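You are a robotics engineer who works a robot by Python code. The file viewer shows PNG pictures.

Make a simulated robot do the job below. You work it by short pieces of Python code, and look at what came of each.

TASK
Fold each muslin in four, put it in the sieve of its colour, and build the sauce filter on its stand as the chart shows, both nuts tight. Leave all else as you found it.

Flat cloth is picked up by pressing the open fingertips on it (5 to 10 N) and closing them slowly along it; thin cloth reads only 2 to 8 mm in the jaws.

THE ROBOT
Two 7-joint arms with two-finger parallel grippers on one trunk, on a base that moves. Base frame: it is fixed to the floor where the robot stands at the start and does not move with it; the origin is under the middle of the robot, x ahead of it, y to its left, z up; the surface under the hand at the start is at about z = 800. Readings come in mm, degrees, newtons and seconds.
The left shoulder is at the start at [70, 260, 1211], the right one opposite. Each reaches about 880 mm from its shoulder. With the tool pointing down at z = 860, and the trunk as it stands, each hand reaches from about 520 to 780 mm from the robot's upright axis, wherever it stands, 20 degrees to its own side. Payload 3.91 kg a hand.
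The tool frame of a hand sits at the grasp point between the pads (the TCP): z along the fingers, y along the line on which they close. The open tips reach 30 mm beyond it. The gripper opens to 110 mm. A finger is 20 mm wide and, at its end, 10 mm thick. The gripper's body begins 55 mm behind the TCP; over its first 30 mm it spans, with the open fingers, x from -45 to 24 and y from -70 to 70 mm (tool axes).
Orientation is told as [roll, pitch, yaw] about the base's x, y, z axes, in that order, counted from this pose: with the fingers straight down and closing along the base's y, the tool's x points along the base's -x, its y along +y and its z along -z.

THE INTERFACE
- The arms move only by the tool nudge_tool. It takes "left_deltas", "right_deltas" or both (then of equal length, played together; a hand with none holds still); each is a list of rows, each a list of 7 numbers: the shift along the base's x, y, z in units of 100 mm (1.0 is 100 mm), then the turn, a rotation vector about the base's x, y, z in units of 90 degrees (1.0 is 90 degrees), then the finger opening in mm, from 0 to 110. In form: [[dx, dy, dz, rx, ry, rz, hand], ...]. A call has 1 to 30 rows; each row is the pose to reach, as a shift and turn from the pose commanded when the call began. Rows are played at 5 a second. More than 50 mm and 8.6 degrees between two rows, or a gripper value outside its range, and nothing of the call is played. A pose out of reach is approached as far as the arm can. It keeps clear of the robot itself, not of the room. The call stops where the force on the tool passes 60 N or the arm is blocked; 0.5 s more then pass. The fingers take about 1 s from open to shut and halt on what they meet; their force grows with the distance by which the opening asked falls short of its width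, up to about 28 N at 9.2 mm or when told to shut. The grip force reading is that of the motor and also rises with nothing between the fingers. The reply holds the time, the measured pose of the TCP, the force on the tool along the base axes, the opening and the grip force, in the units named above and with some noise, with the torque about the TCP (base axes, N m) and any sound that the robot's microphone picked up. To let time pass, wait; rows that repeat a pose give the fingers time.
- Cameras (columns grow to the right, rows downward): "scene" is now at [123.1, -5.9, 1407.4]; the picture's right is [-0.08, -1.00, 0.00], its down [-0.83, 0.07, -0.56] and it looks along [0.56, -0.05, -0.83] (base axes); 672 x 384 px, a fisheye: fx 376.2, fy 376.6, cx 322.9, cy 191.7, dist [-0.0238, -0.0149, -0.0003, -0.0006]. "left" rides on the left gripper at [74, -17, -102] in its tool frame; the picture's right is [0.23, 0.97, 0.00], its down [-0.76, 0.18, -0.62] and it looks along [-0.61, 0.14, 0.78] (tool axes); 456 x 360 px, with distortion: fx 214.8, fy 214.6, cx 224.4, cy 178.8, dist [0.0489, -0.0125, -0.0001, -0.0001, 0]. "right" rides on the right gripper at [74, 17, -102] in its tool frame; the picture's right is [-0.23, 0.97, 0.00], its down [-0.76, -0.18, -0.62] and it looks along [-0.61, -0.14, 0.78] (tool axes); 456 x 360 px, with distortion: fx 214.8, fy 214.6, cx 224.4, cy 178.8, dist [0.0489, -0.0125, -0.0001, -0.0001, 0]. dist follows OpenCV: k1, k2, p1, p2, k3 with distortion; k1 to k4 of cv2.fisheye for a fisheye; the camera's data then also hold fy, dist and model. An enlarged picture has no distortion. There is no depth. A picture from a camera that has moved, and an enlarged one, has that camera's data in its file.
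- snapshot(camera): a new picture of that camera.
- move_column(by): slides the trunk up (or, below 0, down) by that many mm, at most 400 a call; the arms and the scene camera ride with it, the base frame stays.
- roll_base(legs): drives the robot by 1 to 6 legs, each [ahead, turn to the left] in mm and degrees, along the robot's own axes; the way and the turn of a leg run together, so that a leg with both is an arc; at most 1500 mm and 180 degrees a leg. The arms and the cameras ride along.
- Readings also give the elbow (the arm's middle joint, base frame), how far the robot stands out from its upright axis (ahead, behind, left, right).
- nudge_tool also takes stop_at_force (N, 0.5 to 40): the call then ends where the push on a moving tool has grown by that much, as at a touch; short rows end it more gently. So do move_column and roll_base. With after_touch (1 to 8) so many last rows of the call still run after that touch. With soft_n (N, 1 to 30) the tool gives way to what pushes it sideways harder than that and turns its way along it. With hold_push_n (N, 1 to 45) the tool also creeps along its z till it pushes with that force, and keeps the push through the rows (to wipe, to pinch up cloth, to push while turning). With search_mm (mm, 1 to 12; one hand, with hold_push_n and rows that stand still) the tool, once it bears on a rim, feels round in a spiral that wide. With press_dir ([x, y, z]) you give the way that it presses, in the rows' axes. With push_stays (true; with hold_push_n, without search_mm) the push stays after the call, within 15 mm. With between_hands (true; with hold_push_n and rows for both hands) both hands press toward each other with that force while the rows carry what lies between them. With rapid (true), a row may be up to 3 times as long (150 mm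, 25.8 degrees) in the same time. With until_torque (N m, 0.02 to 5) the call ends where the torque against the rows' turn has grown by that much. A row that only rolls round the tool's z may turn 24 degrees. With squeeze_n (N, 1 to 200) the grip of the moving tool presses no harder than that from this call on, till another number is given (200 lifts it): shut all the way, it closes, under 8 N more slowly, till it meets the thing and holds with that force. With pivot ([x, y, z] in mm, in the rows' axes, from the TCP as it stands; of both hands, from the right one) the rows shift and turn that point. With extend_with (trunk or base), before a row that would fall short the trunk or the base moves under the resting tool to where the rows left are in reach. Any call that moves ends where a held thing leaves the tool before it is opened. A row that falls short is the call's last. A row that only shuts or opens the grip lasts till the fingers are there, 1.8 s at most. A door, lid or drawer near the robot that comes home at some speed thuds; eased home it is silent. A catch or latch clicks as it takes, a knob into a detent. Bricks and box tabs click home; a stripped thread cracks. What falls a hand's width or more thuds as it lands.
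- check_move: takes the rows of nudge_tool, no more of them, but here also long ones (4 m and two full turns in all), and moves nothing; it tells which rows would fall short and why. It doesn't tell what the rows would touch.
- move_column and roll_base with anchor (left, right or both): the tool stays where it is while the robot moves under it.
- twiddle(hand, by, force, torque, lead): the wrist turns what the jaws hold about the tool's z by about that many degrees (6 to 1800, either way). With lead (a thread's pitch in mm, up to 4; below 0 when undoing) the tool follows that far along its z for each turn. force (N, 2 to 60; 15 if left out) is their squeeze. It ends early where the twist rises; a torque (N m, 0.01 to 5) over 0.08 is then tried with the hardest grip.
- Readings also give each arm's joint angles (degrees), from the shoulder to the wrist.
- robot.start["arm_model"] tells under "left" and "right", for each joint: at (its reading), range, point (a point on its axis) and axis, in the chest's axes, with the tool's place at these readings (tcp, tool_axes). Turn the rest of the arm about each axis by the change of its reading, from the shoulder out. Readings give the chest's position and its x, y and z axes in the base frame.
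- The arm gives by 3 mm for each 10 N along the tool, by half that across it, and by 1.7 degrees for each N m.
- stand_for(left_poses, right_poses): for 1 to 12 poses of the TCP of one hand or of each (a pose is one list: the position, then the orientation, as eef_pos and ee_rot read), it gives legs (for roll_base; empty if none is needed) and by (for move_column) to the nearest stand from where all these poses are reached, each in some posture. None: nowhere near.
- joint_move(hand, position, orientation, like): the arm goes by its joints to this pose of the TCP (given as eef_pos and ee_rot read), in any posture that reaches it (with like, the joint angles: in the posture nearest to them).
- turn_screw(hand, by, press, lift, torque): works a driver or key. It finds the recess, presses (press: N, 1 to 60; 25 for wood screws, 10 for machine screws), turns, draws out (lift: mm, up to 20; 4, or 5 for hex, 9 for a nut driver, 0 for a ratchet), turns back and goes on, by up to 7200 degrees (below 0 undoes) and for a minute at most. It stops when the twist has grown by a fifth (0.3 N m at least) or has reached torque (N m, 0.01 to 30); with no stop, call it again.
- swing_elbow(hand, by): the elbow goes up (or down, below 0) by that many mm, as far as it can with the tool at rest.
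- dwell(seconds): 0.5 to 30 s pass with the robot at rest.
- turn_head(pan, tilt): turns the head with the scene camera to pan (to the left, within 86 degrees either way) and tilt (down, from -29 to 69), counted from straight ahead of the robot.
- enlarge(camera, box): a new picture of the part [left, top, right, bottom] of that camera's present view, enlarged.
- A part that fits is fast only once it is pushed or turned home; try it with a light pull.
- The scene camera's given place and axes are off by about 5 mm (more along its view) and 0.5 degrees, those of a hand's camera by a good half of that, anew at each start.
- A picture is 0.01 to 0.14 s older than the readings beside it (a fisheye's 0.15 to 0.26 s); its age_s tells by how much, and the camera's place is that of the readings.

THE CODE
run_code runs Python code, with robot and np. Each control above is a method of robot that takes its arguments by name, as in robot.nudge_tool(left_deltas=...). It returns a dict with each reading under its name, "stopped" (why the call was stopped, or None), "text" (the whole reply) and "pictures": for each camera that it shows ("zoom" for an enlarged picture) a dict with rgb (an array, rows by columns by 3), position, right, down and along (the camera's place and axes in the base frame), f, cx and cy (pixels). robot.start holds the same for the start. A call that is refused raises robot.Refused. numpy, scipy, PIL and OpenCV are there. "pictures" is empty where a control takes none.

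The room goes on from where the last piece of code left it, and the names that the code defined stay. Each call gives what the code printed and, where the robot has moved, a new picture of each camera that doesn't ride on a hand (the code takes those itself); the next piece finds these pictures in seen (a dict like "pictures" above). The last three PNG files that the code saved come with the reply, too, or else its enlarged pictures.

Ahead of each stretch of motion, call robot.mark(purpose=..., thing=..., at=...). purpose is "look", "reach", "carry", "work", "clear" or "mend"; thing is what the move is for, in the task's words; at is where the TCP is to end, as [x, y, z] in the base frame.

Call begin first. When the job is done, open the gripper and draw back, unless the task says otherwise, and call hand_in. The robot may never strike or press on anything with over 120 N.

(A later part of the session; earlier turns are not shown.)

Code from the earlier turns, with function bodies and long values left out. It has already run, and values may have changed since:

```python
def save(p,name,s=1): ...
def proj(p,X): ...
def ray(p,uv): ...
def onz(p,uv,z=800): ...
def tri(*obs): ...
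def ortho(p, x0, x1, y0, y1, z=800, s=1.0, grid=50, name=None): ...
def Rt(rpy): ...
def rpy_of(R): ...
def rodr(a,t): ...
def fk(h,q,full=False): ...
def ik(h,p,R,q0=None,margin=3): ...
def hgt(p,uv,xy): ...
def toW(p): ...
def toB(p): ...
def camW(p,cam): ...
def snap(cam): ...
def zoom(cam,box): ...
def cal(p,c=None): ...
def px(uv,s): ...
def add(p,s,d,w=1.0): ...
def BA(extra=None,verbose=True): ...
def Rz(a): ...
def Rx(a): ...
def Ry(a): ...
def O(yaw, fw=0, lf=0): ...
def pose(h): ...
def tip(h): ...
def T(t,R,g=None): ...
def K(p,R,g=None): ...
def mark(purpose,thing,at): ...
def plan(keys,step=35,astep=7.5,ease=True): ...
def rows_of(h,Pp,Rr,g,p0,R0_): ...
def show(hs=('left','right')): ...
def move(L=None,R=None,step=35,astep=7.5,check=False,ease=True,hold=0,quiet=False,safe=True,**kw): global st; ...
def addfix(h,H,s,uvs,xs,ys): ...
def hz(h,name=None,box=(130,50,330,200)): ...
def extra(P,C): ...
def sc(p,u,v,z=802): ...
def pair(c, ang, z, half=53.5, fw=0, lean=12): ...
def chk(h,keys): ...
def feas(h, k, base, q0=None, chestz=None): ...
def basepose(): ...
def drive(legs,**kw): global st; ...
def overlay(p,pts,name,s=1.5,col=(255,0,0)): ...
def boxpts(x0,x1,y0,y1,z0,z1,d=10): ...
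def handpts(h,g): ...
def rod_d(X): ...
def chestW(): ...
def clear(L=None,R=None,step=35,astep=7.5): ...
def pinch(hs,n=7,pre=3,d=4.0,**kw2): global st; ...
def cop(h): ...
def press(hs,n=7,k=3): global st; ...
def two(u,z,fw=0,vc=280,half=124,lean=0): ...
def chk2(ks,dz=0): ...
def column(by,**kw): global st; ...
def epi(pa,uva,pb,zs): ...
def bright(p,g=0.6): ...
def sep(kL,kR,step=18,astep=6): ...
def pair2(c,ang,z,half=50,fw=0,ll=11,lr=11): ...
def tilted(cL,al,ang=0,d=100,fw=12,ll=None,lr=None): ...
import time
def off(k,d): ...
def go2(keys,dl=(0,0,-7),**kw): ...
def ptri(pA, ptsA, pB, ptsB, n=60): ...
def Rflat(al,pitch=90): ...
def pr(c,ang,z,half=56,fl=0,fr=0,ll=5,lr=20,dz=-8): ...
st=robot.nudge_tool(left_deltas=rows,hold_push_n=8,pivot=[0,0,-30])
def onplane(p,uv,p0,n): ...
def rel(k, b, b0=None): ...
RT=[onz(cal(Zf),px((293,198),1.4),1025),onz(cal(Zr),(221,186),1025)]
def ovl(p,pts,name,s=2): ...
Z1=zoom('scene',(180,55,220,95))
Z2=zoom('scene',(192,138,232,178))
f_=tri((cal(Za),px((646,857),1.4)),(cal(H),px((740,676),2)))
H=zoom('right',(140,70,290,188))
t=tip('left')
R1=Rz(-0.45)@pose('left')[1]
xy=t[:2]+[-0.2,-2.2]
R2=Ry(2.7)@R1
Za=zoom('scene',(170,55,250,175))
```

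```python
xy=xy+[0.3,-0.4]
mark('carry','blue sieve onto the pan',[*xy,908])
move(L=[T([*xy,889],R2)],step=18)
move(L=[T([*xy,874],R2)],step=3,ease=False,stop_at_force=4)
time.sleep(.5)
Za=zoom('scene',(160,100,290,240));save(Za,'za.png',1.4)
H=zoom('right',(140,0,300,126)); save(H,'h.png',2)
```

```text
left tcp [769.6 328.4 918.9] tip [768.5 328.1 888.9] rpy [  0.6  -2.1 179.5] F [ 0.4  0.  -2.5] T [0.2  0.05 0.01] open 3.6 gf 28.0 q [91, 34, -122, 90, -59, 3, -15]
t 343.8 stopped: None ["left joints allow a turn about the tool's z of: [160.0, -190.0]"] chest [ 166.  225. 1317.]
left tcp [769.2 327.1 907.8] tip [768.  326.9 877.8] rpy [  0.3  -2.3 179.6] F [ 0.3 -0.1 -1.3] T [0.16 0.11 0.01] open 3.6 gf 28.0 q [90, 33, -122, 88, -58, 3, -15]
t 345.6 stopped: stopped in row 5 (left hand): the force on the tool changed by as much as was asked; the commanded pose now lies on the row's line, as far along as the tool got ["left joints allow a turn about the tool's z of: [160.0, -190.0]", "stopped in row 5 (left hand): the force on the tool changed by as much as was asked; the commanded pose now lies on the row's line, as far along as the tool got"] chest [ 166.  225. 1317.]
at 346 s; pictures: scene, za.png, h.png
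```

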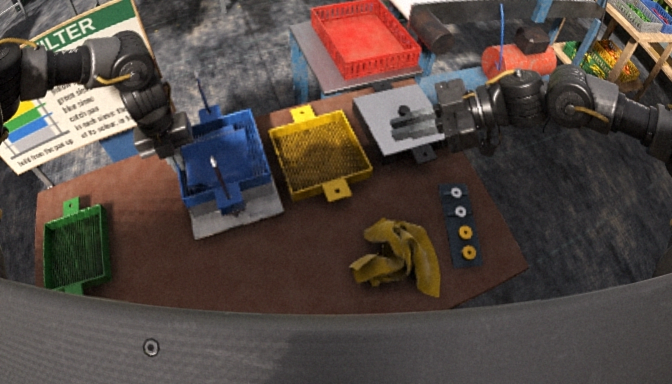

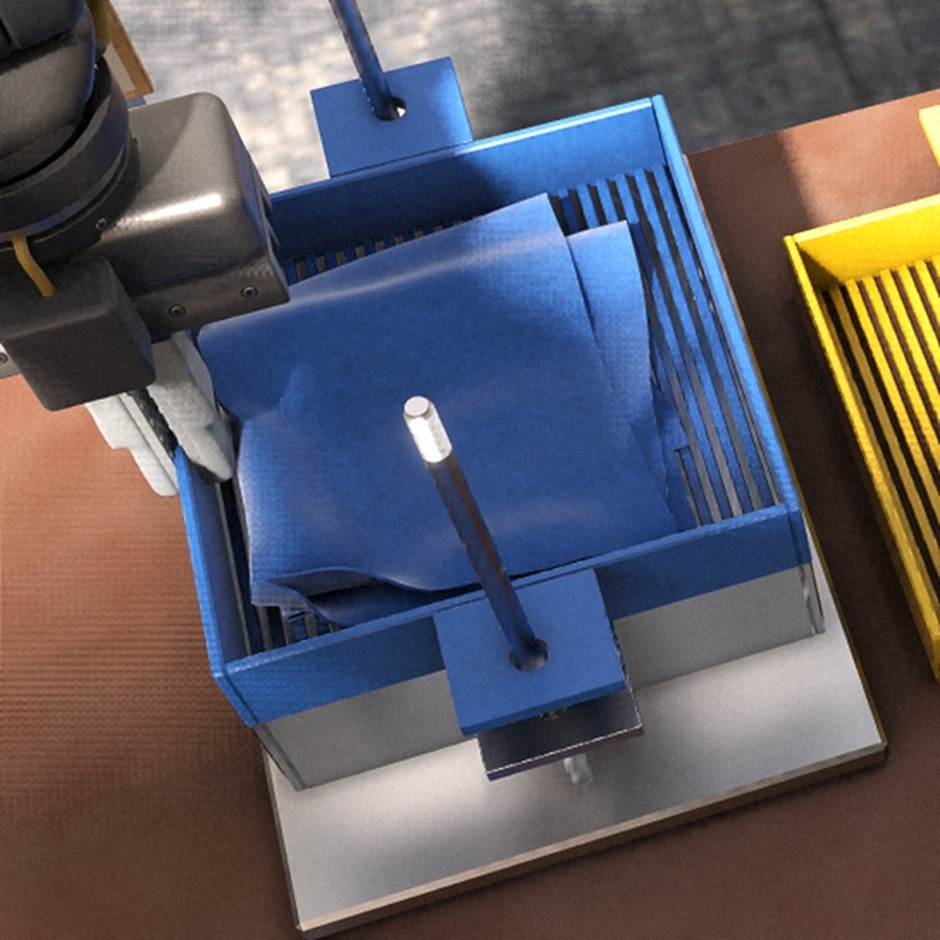

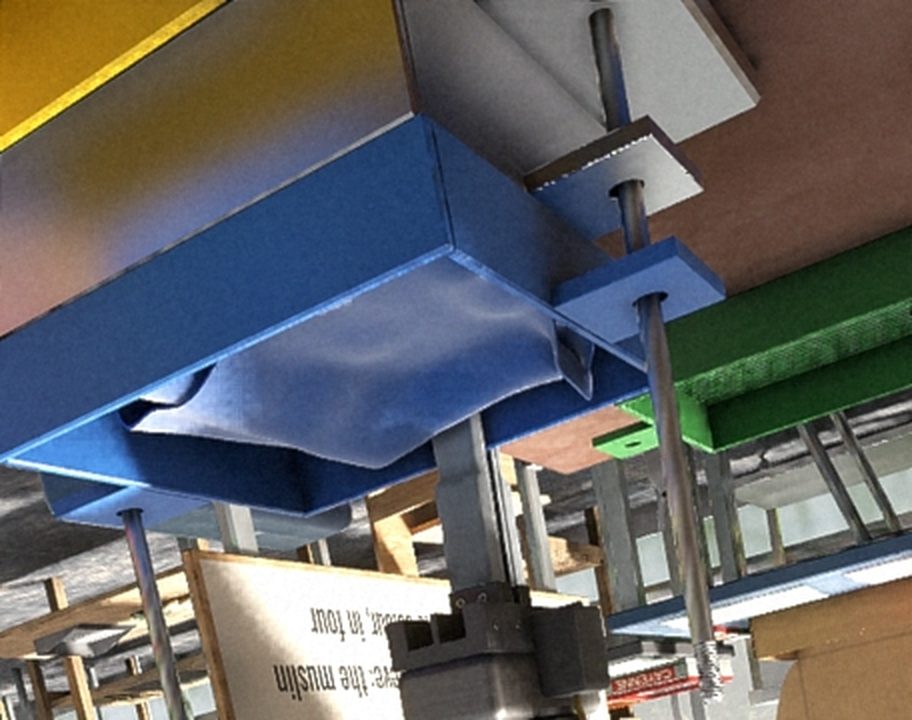

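```python
mark('clear','blue sieve',[690,420,1010])
Rn=pose('left')[1];t=tip('left')
move(L=[T(t,Rn,13)],ease=False,quiet=True)
kL=[T(t+[0,0,32],Rn,13),T([752,365,960],O(-172),24),T([690,425,985],O(-145),36)]
clear(L=kL)
move(L=kL,step=[18,28,30])
time.sleep(.4)
Za=zoom('scene',(160,90,290,240));save(Za,'za.png',1.4)
mark('reach','green muslin',[475,610,1010])
drive([[-122,20]]);show()
time.sleep(.4)
S=snap('scene');save(S,'s.png',2)
HL=snap('left'); save(HL,'hl.png',2)
```

```text
left rod-hand 79 (row 0) rod-arm 145 (row 0) zmin 894 ikerr 0.0 [ 104.   54. -119.  121.  -71.   -2.   29.]
left tcp [ 689.7  425.7 1015.4] tip [689.8 425.8 985.4] rpy [-1.000e-01  3.000e-01 -1.446e+02] F [ 1.   0.  -0.2] T [-0.04  0.11  0.  ] open 34.4 gf 0.1 q [103, 55, -118, 122, -72, -3, 30]
t 348.4 stopped: None ["left joints allow a turn about the tool's z of: [200.0, -140.0]"] chest [ 166.  225. 1317.]
base [ 45.  245.1   0.8] None
left tcp [ 467.3  615.7 1014.5] tip [467.4 615.9 984.5] rpy [   0.     0.4 -124.5] F [ 0.5 -0.  -0.3] T [-0.    0.06  0.  ] open 34.4 gf 0.2 q [103, 55, -118, 122, -71, -3, 30]
right tcp [ 538.   108.4 1058.6] tip [ 538.8  134.8 1044.4] rpy [ -0.2 -61.8  88.4] F [0.2 1.6 1. ] T [-0.23  0.02  0.01] open 11.5 gf 0.1 q [80, 52, -102, 110, -20, 20, 63]
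t 350.6 stopped: None [] chest [  46.  245. 1317.]
at 351 s; pictures: scene, za.png, s.png, hl.png
```

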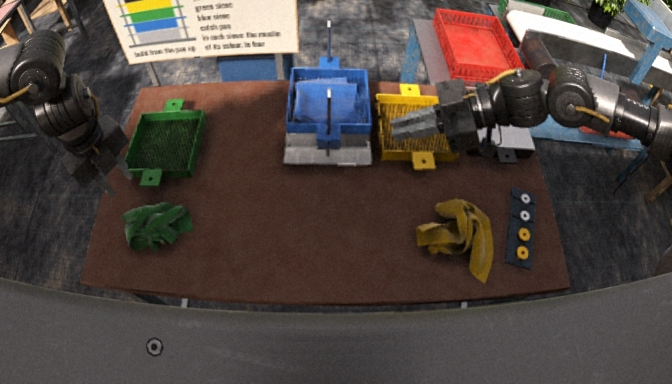

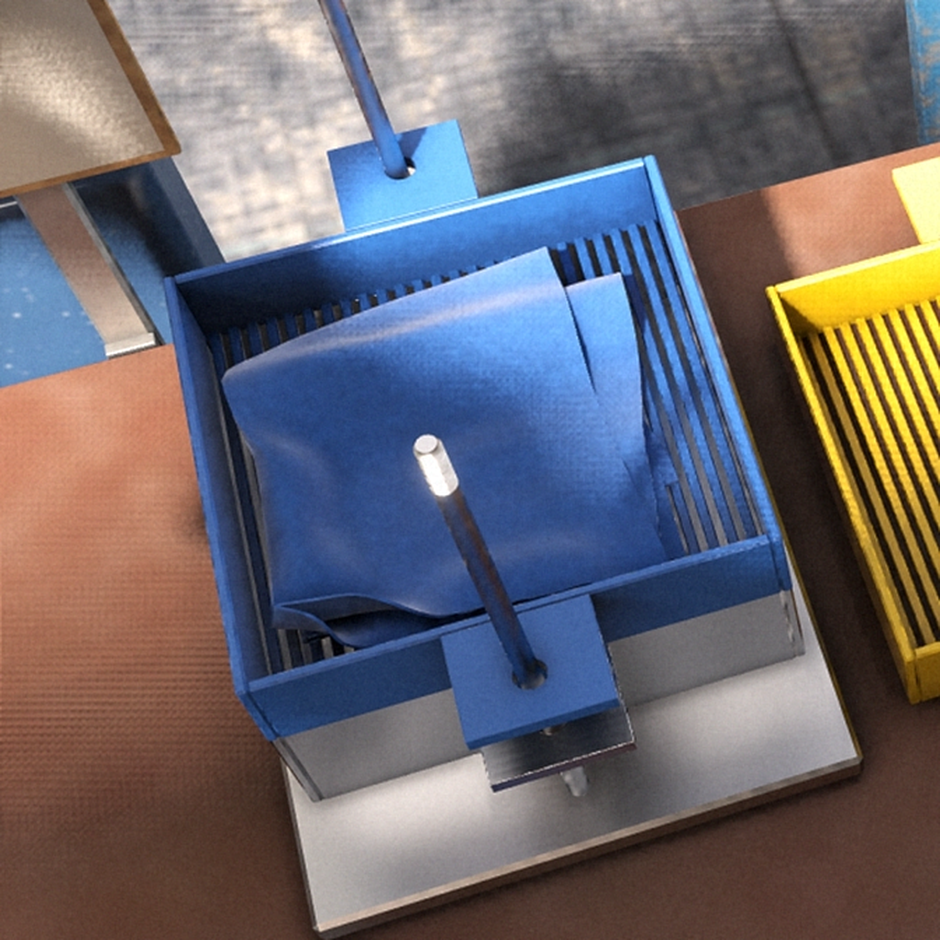

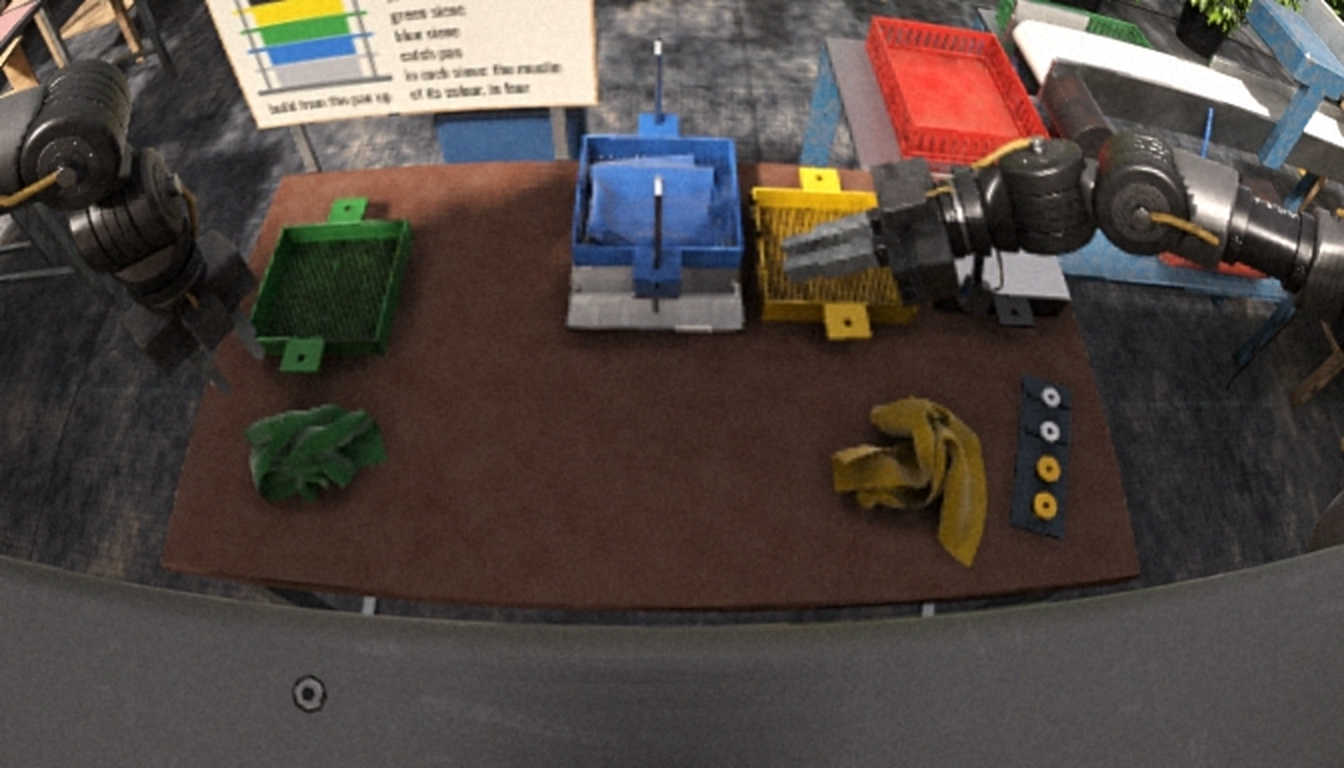

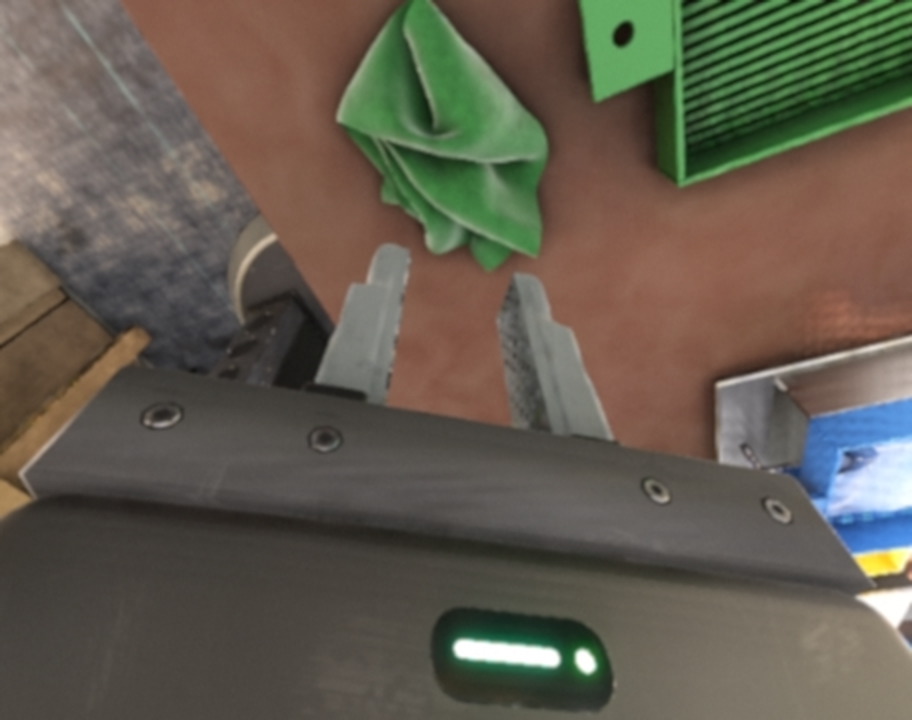

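```python
Zg=zoom('scene',(116,186,200,270));save(bright(Zg),'z.png',1.5)
HLz=zoom('left',(160,0,290,140));save(HLz,'hl.png',2.2)
H=snap('right');q=proj(cal(H),[480,620,820])[0];print(q)
Hz=zoom('right',(q[0]-38,q[1]-30,q[0]+38,q[1]+30));save(bright(Hz),'h.png',2)
```

```text
[255.46786006  47.56290239]
at 351 s; pictures: z.png, hl.png, h.png
```

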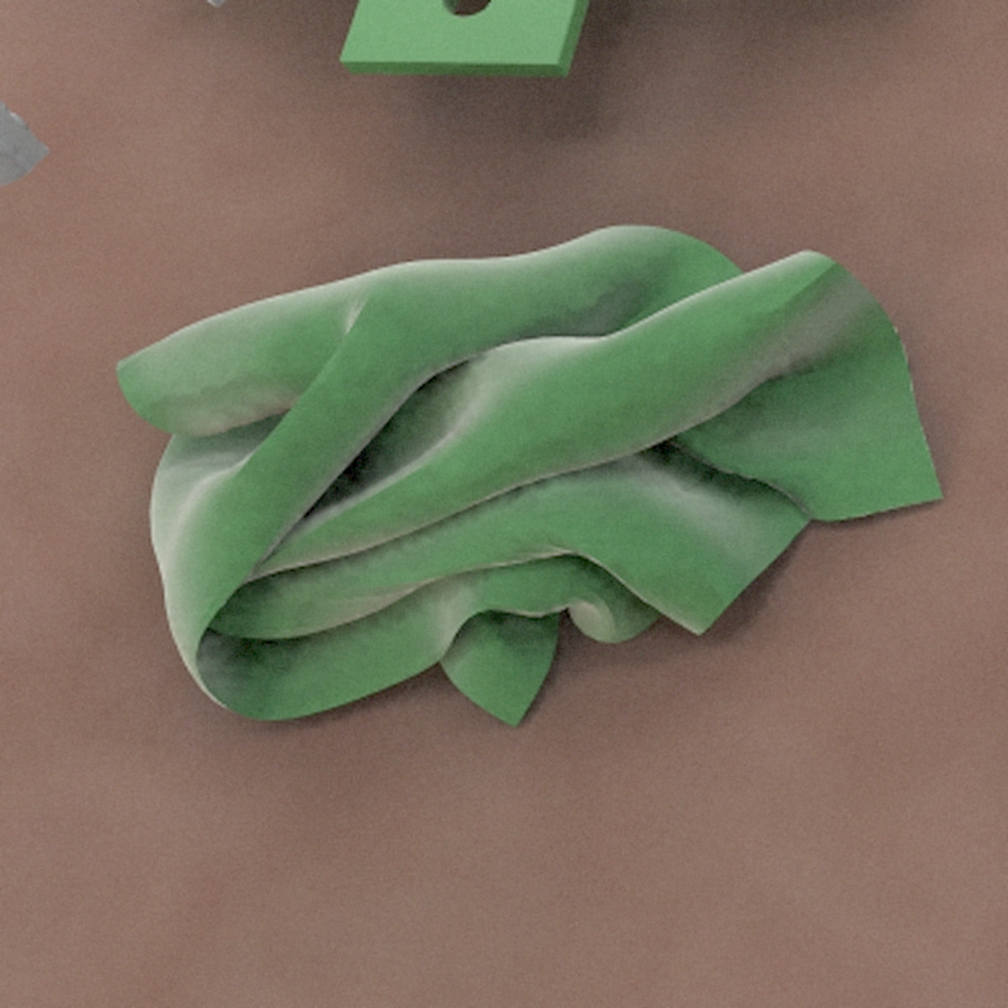

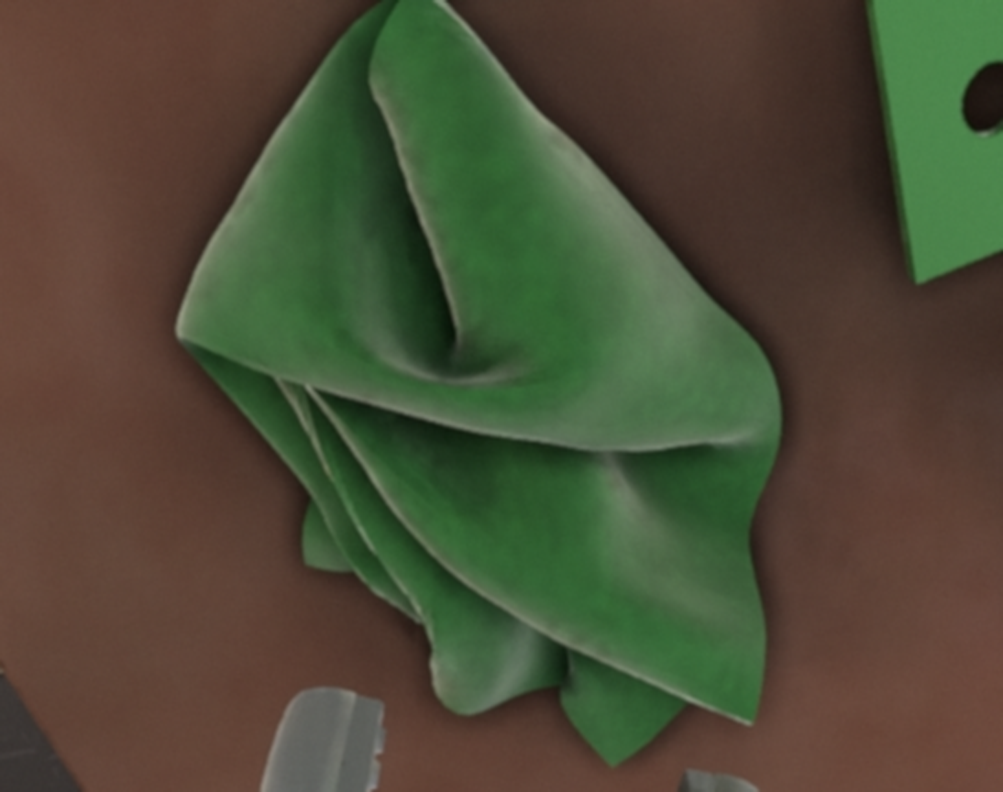

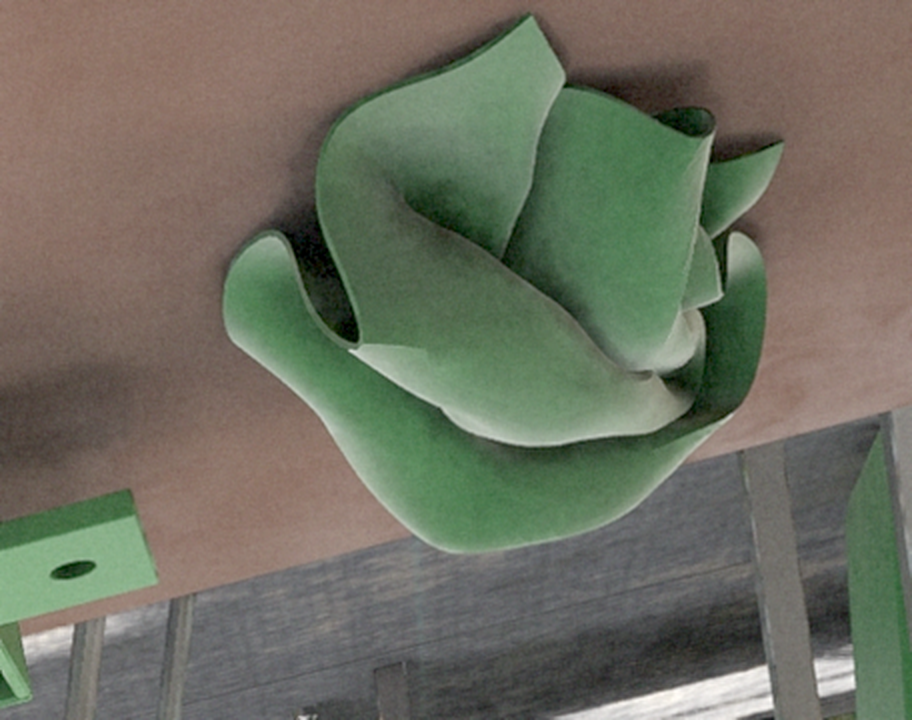

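```python
cZ,cL,cH=cal(Zg),cal(HLz),cal(Hz)
print('C1',tri((cZ,px((942,497),1.5)),(cL,px((612,767),2.2)),(cH,px((531,15),2))))
print('C2',tri((cZ,px((699,634),1.5)),(cH,px((700,137),2))),tri((cZ,px((699,634),1.5)),(cH,px((714,120),2))))
print('C3',tri((cZ,px((516,726),1.5)),(cL,px((305,565),2.2)),(cH,px((784,142),2))))
print('ridge',tri((cZ,px((806,251),1.5)),(cL,px((752,722),2.2)),(cH,px((357,347),2))))
np.set_printoptions(suppress=True)
print('Ea',ptri(cH,[px(q,2) for q in [(531,15),(480,47),(430,72),(370,98),(330,130),(317,190),(335,270)]],cZ,[px(q,1.5) for q in [(945,510),(942,497),(925,440),(910,380),(897,335),(870,295),(835,263),(806,251)]]).round(1))
print('Eb',ptri(cH,[px(q,2) for q in [(531,15),(550,50),(565,80),(545,130),(530,190),(505,255)]],cZ,[px(q,1.5) for q in [(950,495),(942,497),(880,512),(820,521),(785,490),(720,470),(670,440)]]).round(1))
print('C2 e',ptri(cH,[px(q,2) for q in [(700,137),(660,118),(620,97),(570,86)]],cZ,[px(q,1.5) for q in [(690,644),(699,634),(750,578),(808,522),(830,500)]]).round(1))
ortho(cZ,380,600,490,760,805,3.6,name='o.png')
```

```text
C1 (array([463.3, 522.1, 803.1]), [1.0, 1.2, 0.3])
C2 (array([429.7, 565.3, 811.9]), [1.6, 1.6]) (array([428.3, 564.8, 810.9]), [0.2, 0.2])
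C3 (array([408.9, 603.2, 803.4]), [1.3, 1.3, 0.4])
ridge (array([502.5, 544. , 843.3]), [2.9, 2.2, 2.4])
Ea [[463.6 521.6 803.1   0. ]
 [472.9 525.7 804.    0. ]
 [482.1 529.8 803.9   0. ]
 [493.3 534.7 803.1   0. ]
 [501.3 538.  805.    0. ]
 [505.5 540.5 813.4   0. ]
 [504.6 540.6 827.8   0. ]]
Eb [[464.1 519.6 804.2   0.3]
 [460.7 526.8 807.3   0. ]
 [457.6 537.9 808.    0. ]
 [461.1 551.9 809.5   0. ]
 [464.4 564.1 814.2   0. ]
 [469.9 577.1 819.4   0. ]]
C2 e [[431.9 559.9 815.    0. ]
 [438.9 558.9 810.2   0. ]
 [445.7 558.  805.    0. ]
 [455.2 552.6 803.    0. ]]
at 351 s; pictures: o.png
```

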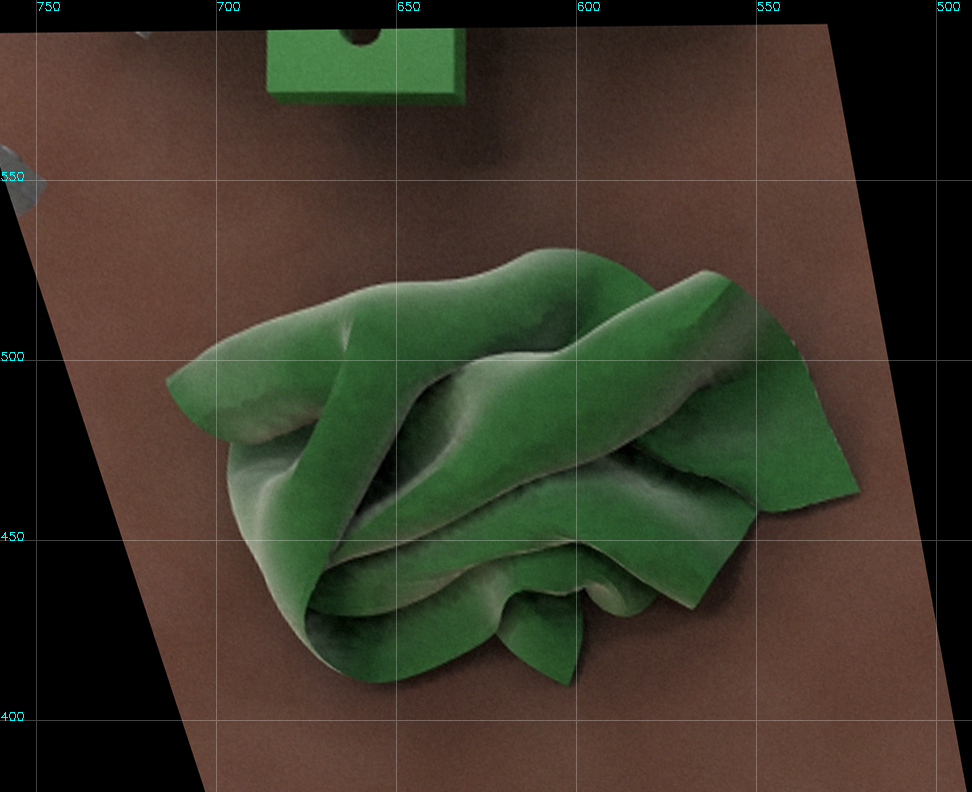

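```python
print(ptri(cL,[px(q,2.2) for q in [(752,722),(690,700),(620,668),(560,640),(500,605),(450,570),(410,525)]],cZ,[px(q,1.5) for q in [(840,255),(835,263),(800,310),(760,375),(680,425),(560,470),(450,512),(330,556),(250,578)]]).round(1))
def fingers(k,z=None):
    p,R,g=k;pts=[]
    for s in (1,-1):
        for a,b in [(-10,0),(-5,0),(0,0),(5,0),(10,0),(10,5),(10,10),(0,10),(-10,10),(-10,5)]: pts.append(p+R@[a,s*(g/2+b),30])
    return np.array(pts)
k=T([471,537,804],O(0,0,2),34)
ovl(dict(HLz),fingers(k),'hl.png',2.2)
Zb_=dict(Zg);Zb_['rgb']=bright(Zg) if not isinstance(bright(Zg),dict) else bright(Zg)['rgb']
ovl(Zb_,fingers(k),'z.png',1.5)
print(chk('left',[T([470,560,900],O(-60)),T([471,537,860],O(0)),k]),feas('left',k,basepose()))
```

```text
[[500.8 541.5 841.4   0. ]
 [488.4 549.9 836.4   0. ]
 [474.9 561.7 832.    0.1]
 [464.1 574.5 834.7   0. ]
 [454.5 588.8 838.9   0. ]
 [447.4 600.7 841.    0.1]
 [442.7 612.6 839.7   0.1]]
every row is in reach (np.float64(0.0), [69, 39, -105, 102, -67, -23, 150])
at 351 s; pictures: scene, hl.png, z.png
```

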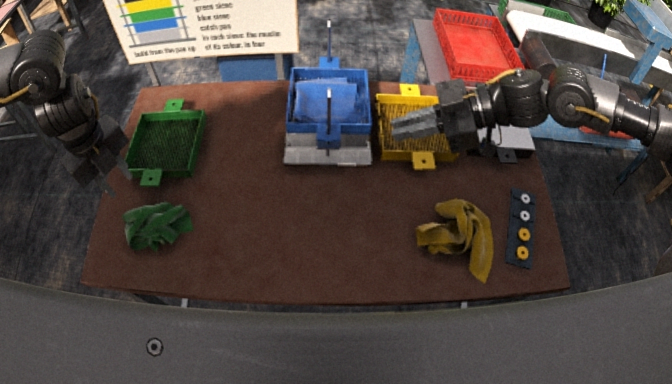

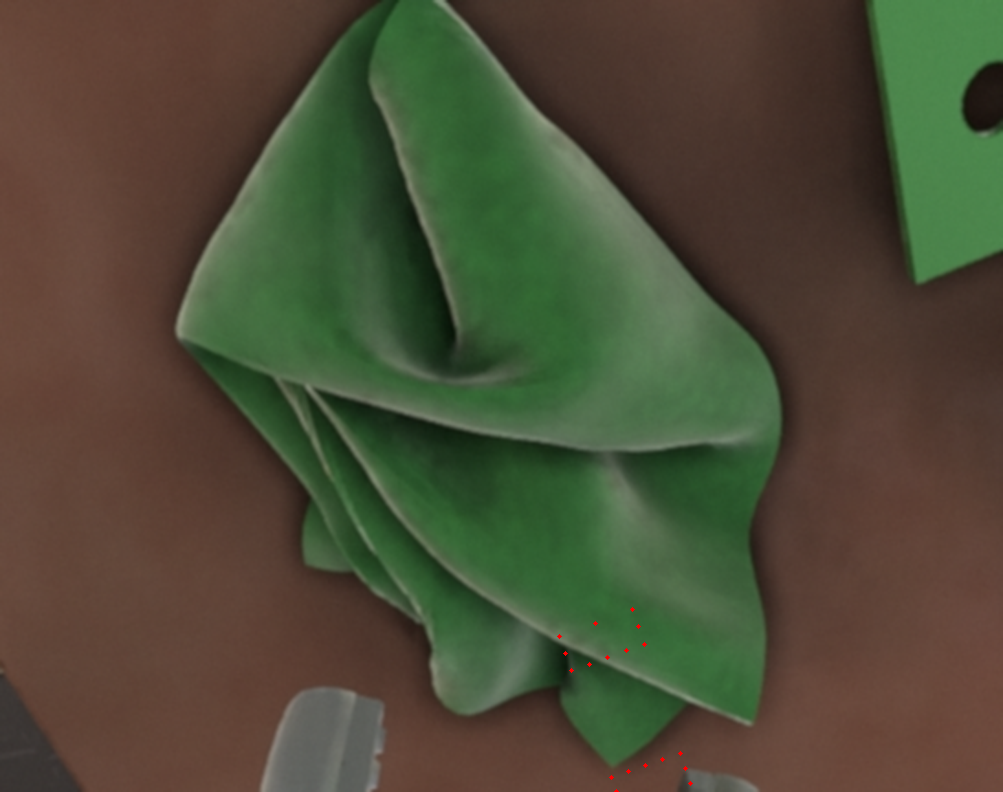

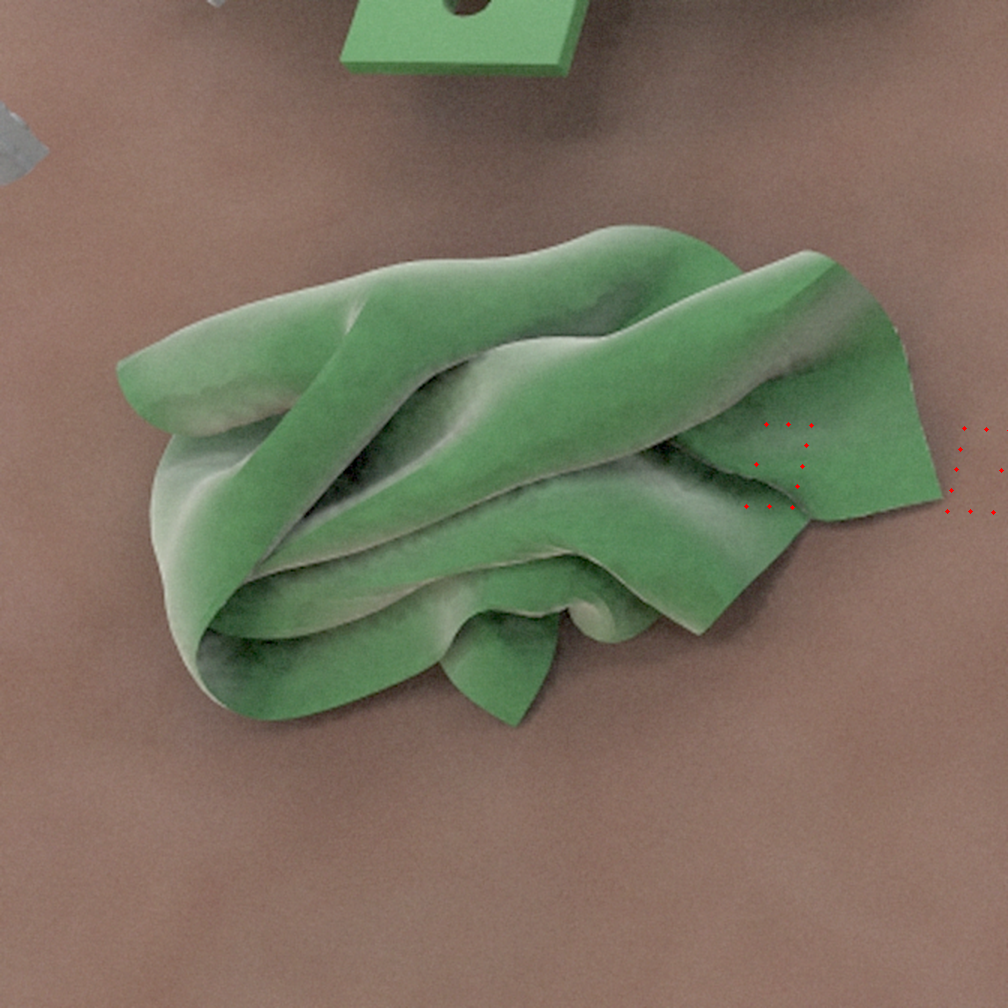

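```python
Rg=O(5,0,3.5)
mark('reach','green muslin: its right corner',[470,535,834])
move(L=[T([462,560,915],O(-60),35),T([463,520,850],O(0,0,3),35),T([466,524,819],Rg,35),T([470,537,812],Rg,35)],step=[35,35,16,8],astep=8)
time.sleep(.3)
HLz=zoom('left',(160,70,310,190));save(HLz,'hl.png',2)
Zg=zoom('scene',(150,186,220,256));save(bright(Zg),'z.png',1.3)
```

```text
left tcp [469.4 536.1 841.8] tip [469.5 538.  811.9] rpy [ 3.7 -0.5  5.2] F [ 0.1  0.  -0.3] T [-0.01  0.01 -0.01] open 34.4 gf 0.1 q [76, 37, -115, 105, -63, -21, 161]
t 355.2 stopped: None ["left joints allow a turn about the tool's z of: [340.0, -10.0]"] chest [  45.  246. 1317.]
at 355 s; pictures: scene, hl.png, z.png
```

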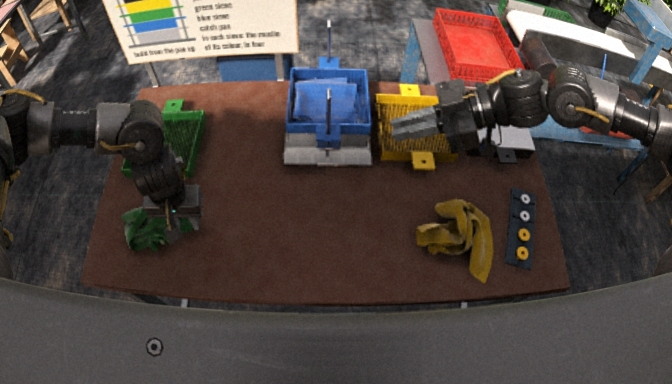

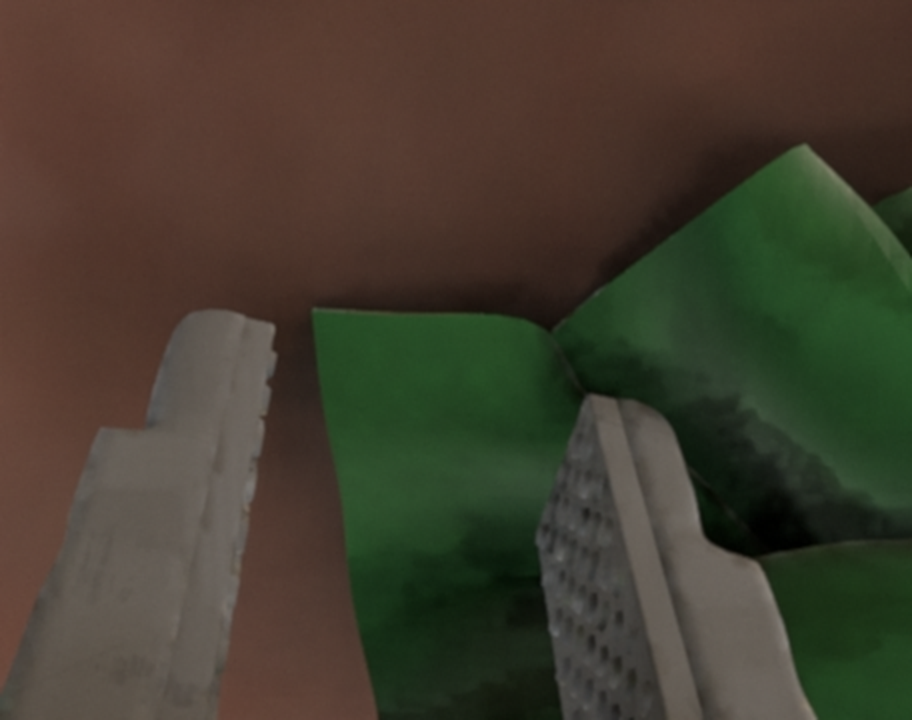

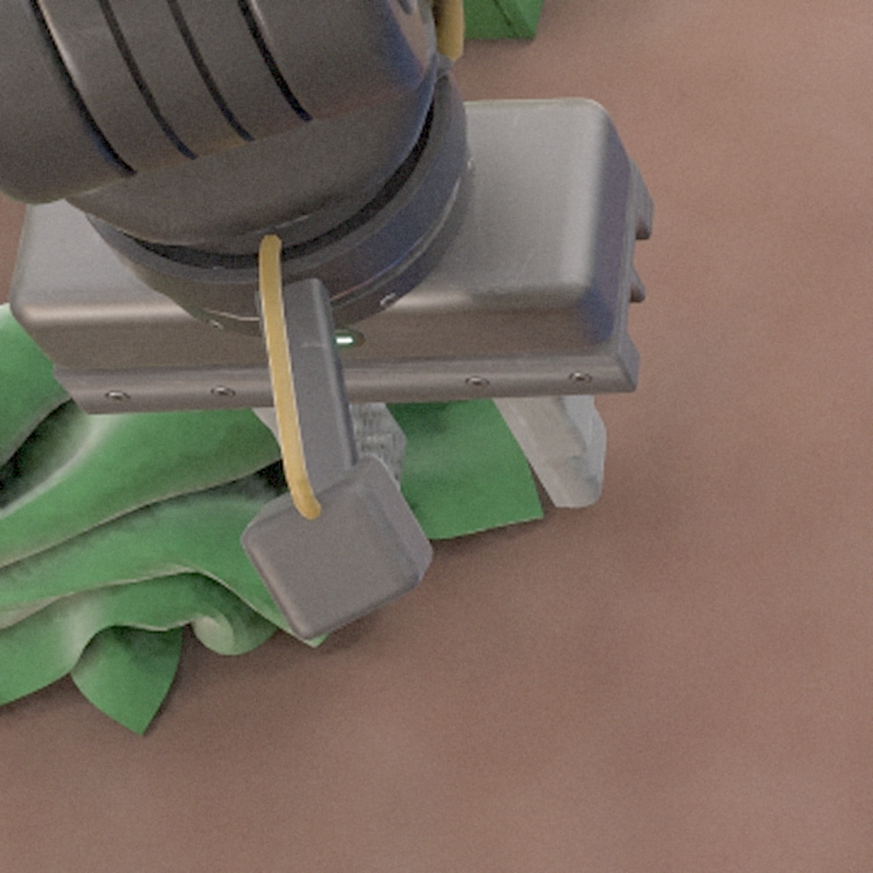

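```python
M0=toW(st['left_torque'])
press(['left'],8,4)
```

```text
left tcp [469.5 535.8 831.9] tip [469.6 537.8 802. ] rpy [ 3.8 -0.6  5.2] F [0.3 0.5 2.5] T [0.03 0.09 0.01] open 34.6 gf 0.0 q [74, 37, -115, 103, -62, -22, 160]
t 356.4 stopped: None ["left joints allow a turn about the tool's z of: [340.0, -10.0]"] chest [  45.  245. 1318.]
left Fz 2.5 cop along closing axis 8.4 across 37.9 y axis [-0.09  0.99  0.07]
at 356 s; pictures: scene
```

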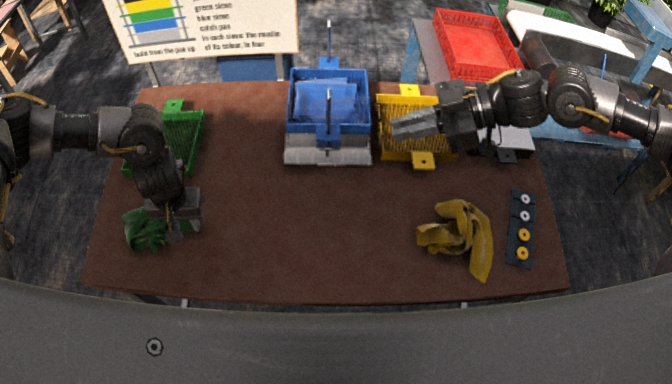

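```python
pinch(['left'],8,pre=2)
time.sleep(.3)
HLz=zoom('left',(160,70,310,190));save(HLz,'hl.png',2)
Zg=zoom('scene',(150,186,220,256));save(bright(Zg),'z.png',1.3)
```

```text
left tcp [469.6 536.8 832.6] tip [469.5 538.7 802.7] rpy [ 3.7 -0.2  5.1] F [-0.3  1.8  8.9] T [ 0.12  0.07 -0.01] open 2.3 gf 28.5 q [74, 37, -115, 103, -62, -21, 159]
t 359.8 stopped: None ["left joints allow a turn about the tool's z of: [340.0, -10.0]"] chest [  44.  245. 1317.]
at 360 s; pictures: scene, hl.png, z.png
```

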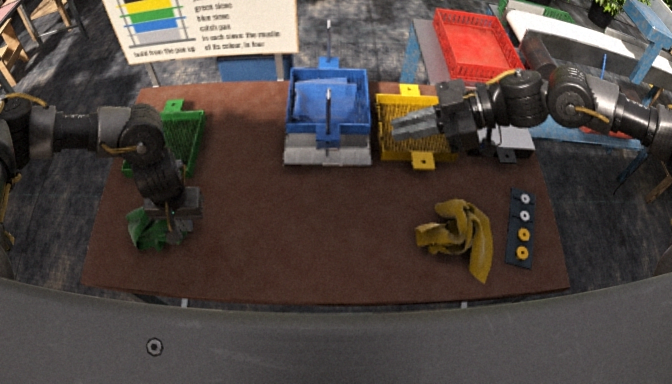

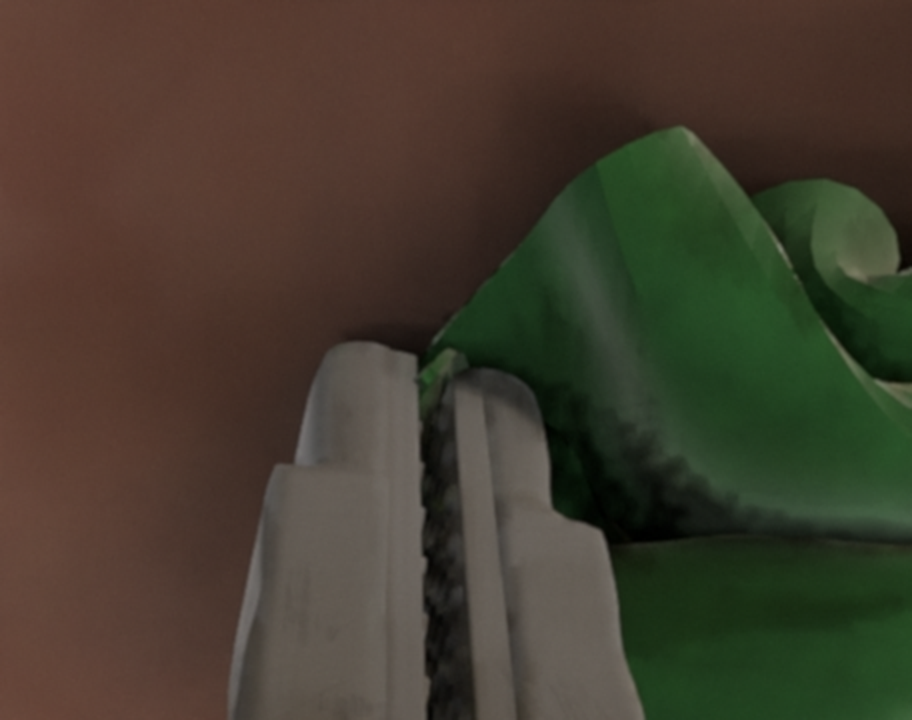

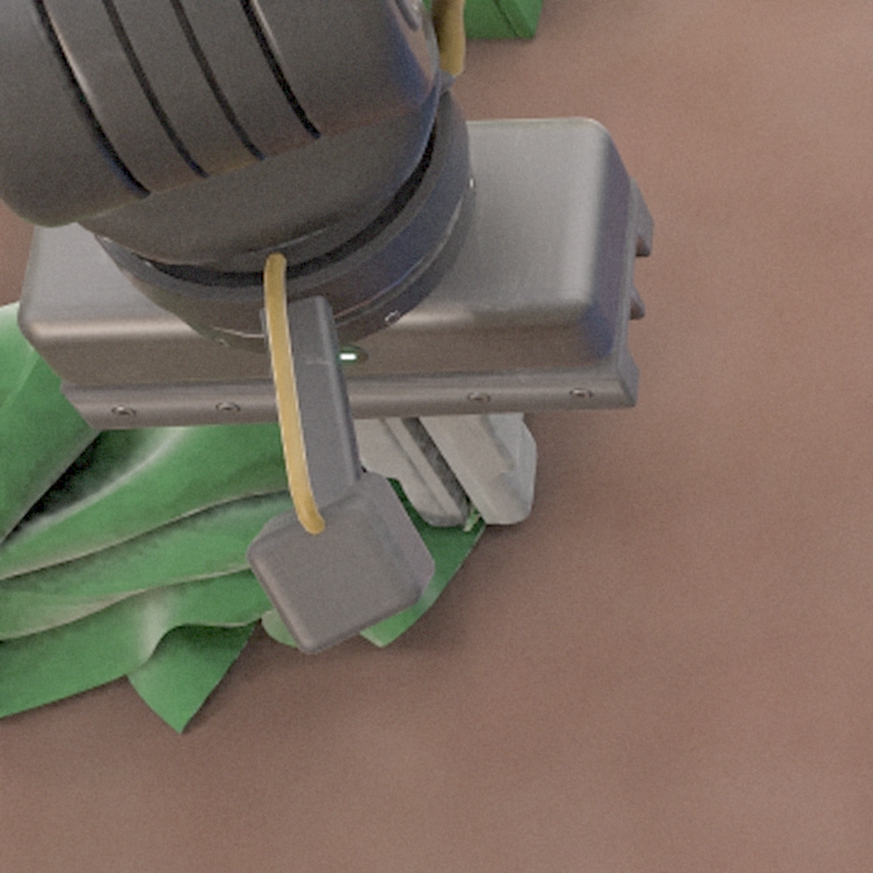

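```python
mark('carry','green muslin: lift it by its corner',[470,537,927])
column(95);show()
time.sleep(.5)
HL=snap('left');save(bright(HL),'hl.png',2)
Zg=zoom('scene',(120,175,230,285));save(bright(Zg),'z.png',1.4)
H=snap('right');q=proj(cal(H),[475,560,860])[0]
Hz=zoom('right',(q[0]-50,max(0,q[1]-40),q[0]+50,q[1]+40));save(bright(Hz),'h.png',2)
```

```text
chest [  46.  246. 1412.] None
left tcp [470.1 536.6 923.4] tip [470.  538.4 893.5] rpy [ 3.4 -0.1  5.1] F [ 0.3  0.3 -0.1] T [-0.04  0.03 -0.03] open 2.3 gf 28.2 q [74, 37, -115, 103, -62, -21, 159]
right tcp [ 537.5  108.8 1153.3] tip [ 538.4  135.2 1139.1] rpy [ -0.2 -61.7  88.4] F [0.1 1.8 0.9] T [-0.22  0.01  0.  ] open 11.5 gf 0.1 q [80, 52, -102, 110, -20, 20, 63]
t 361.6 stopped: None [] chest [  46.  246. 1412.]
at 362 s; pictures: scene, hl.png, z.png, h.png
```

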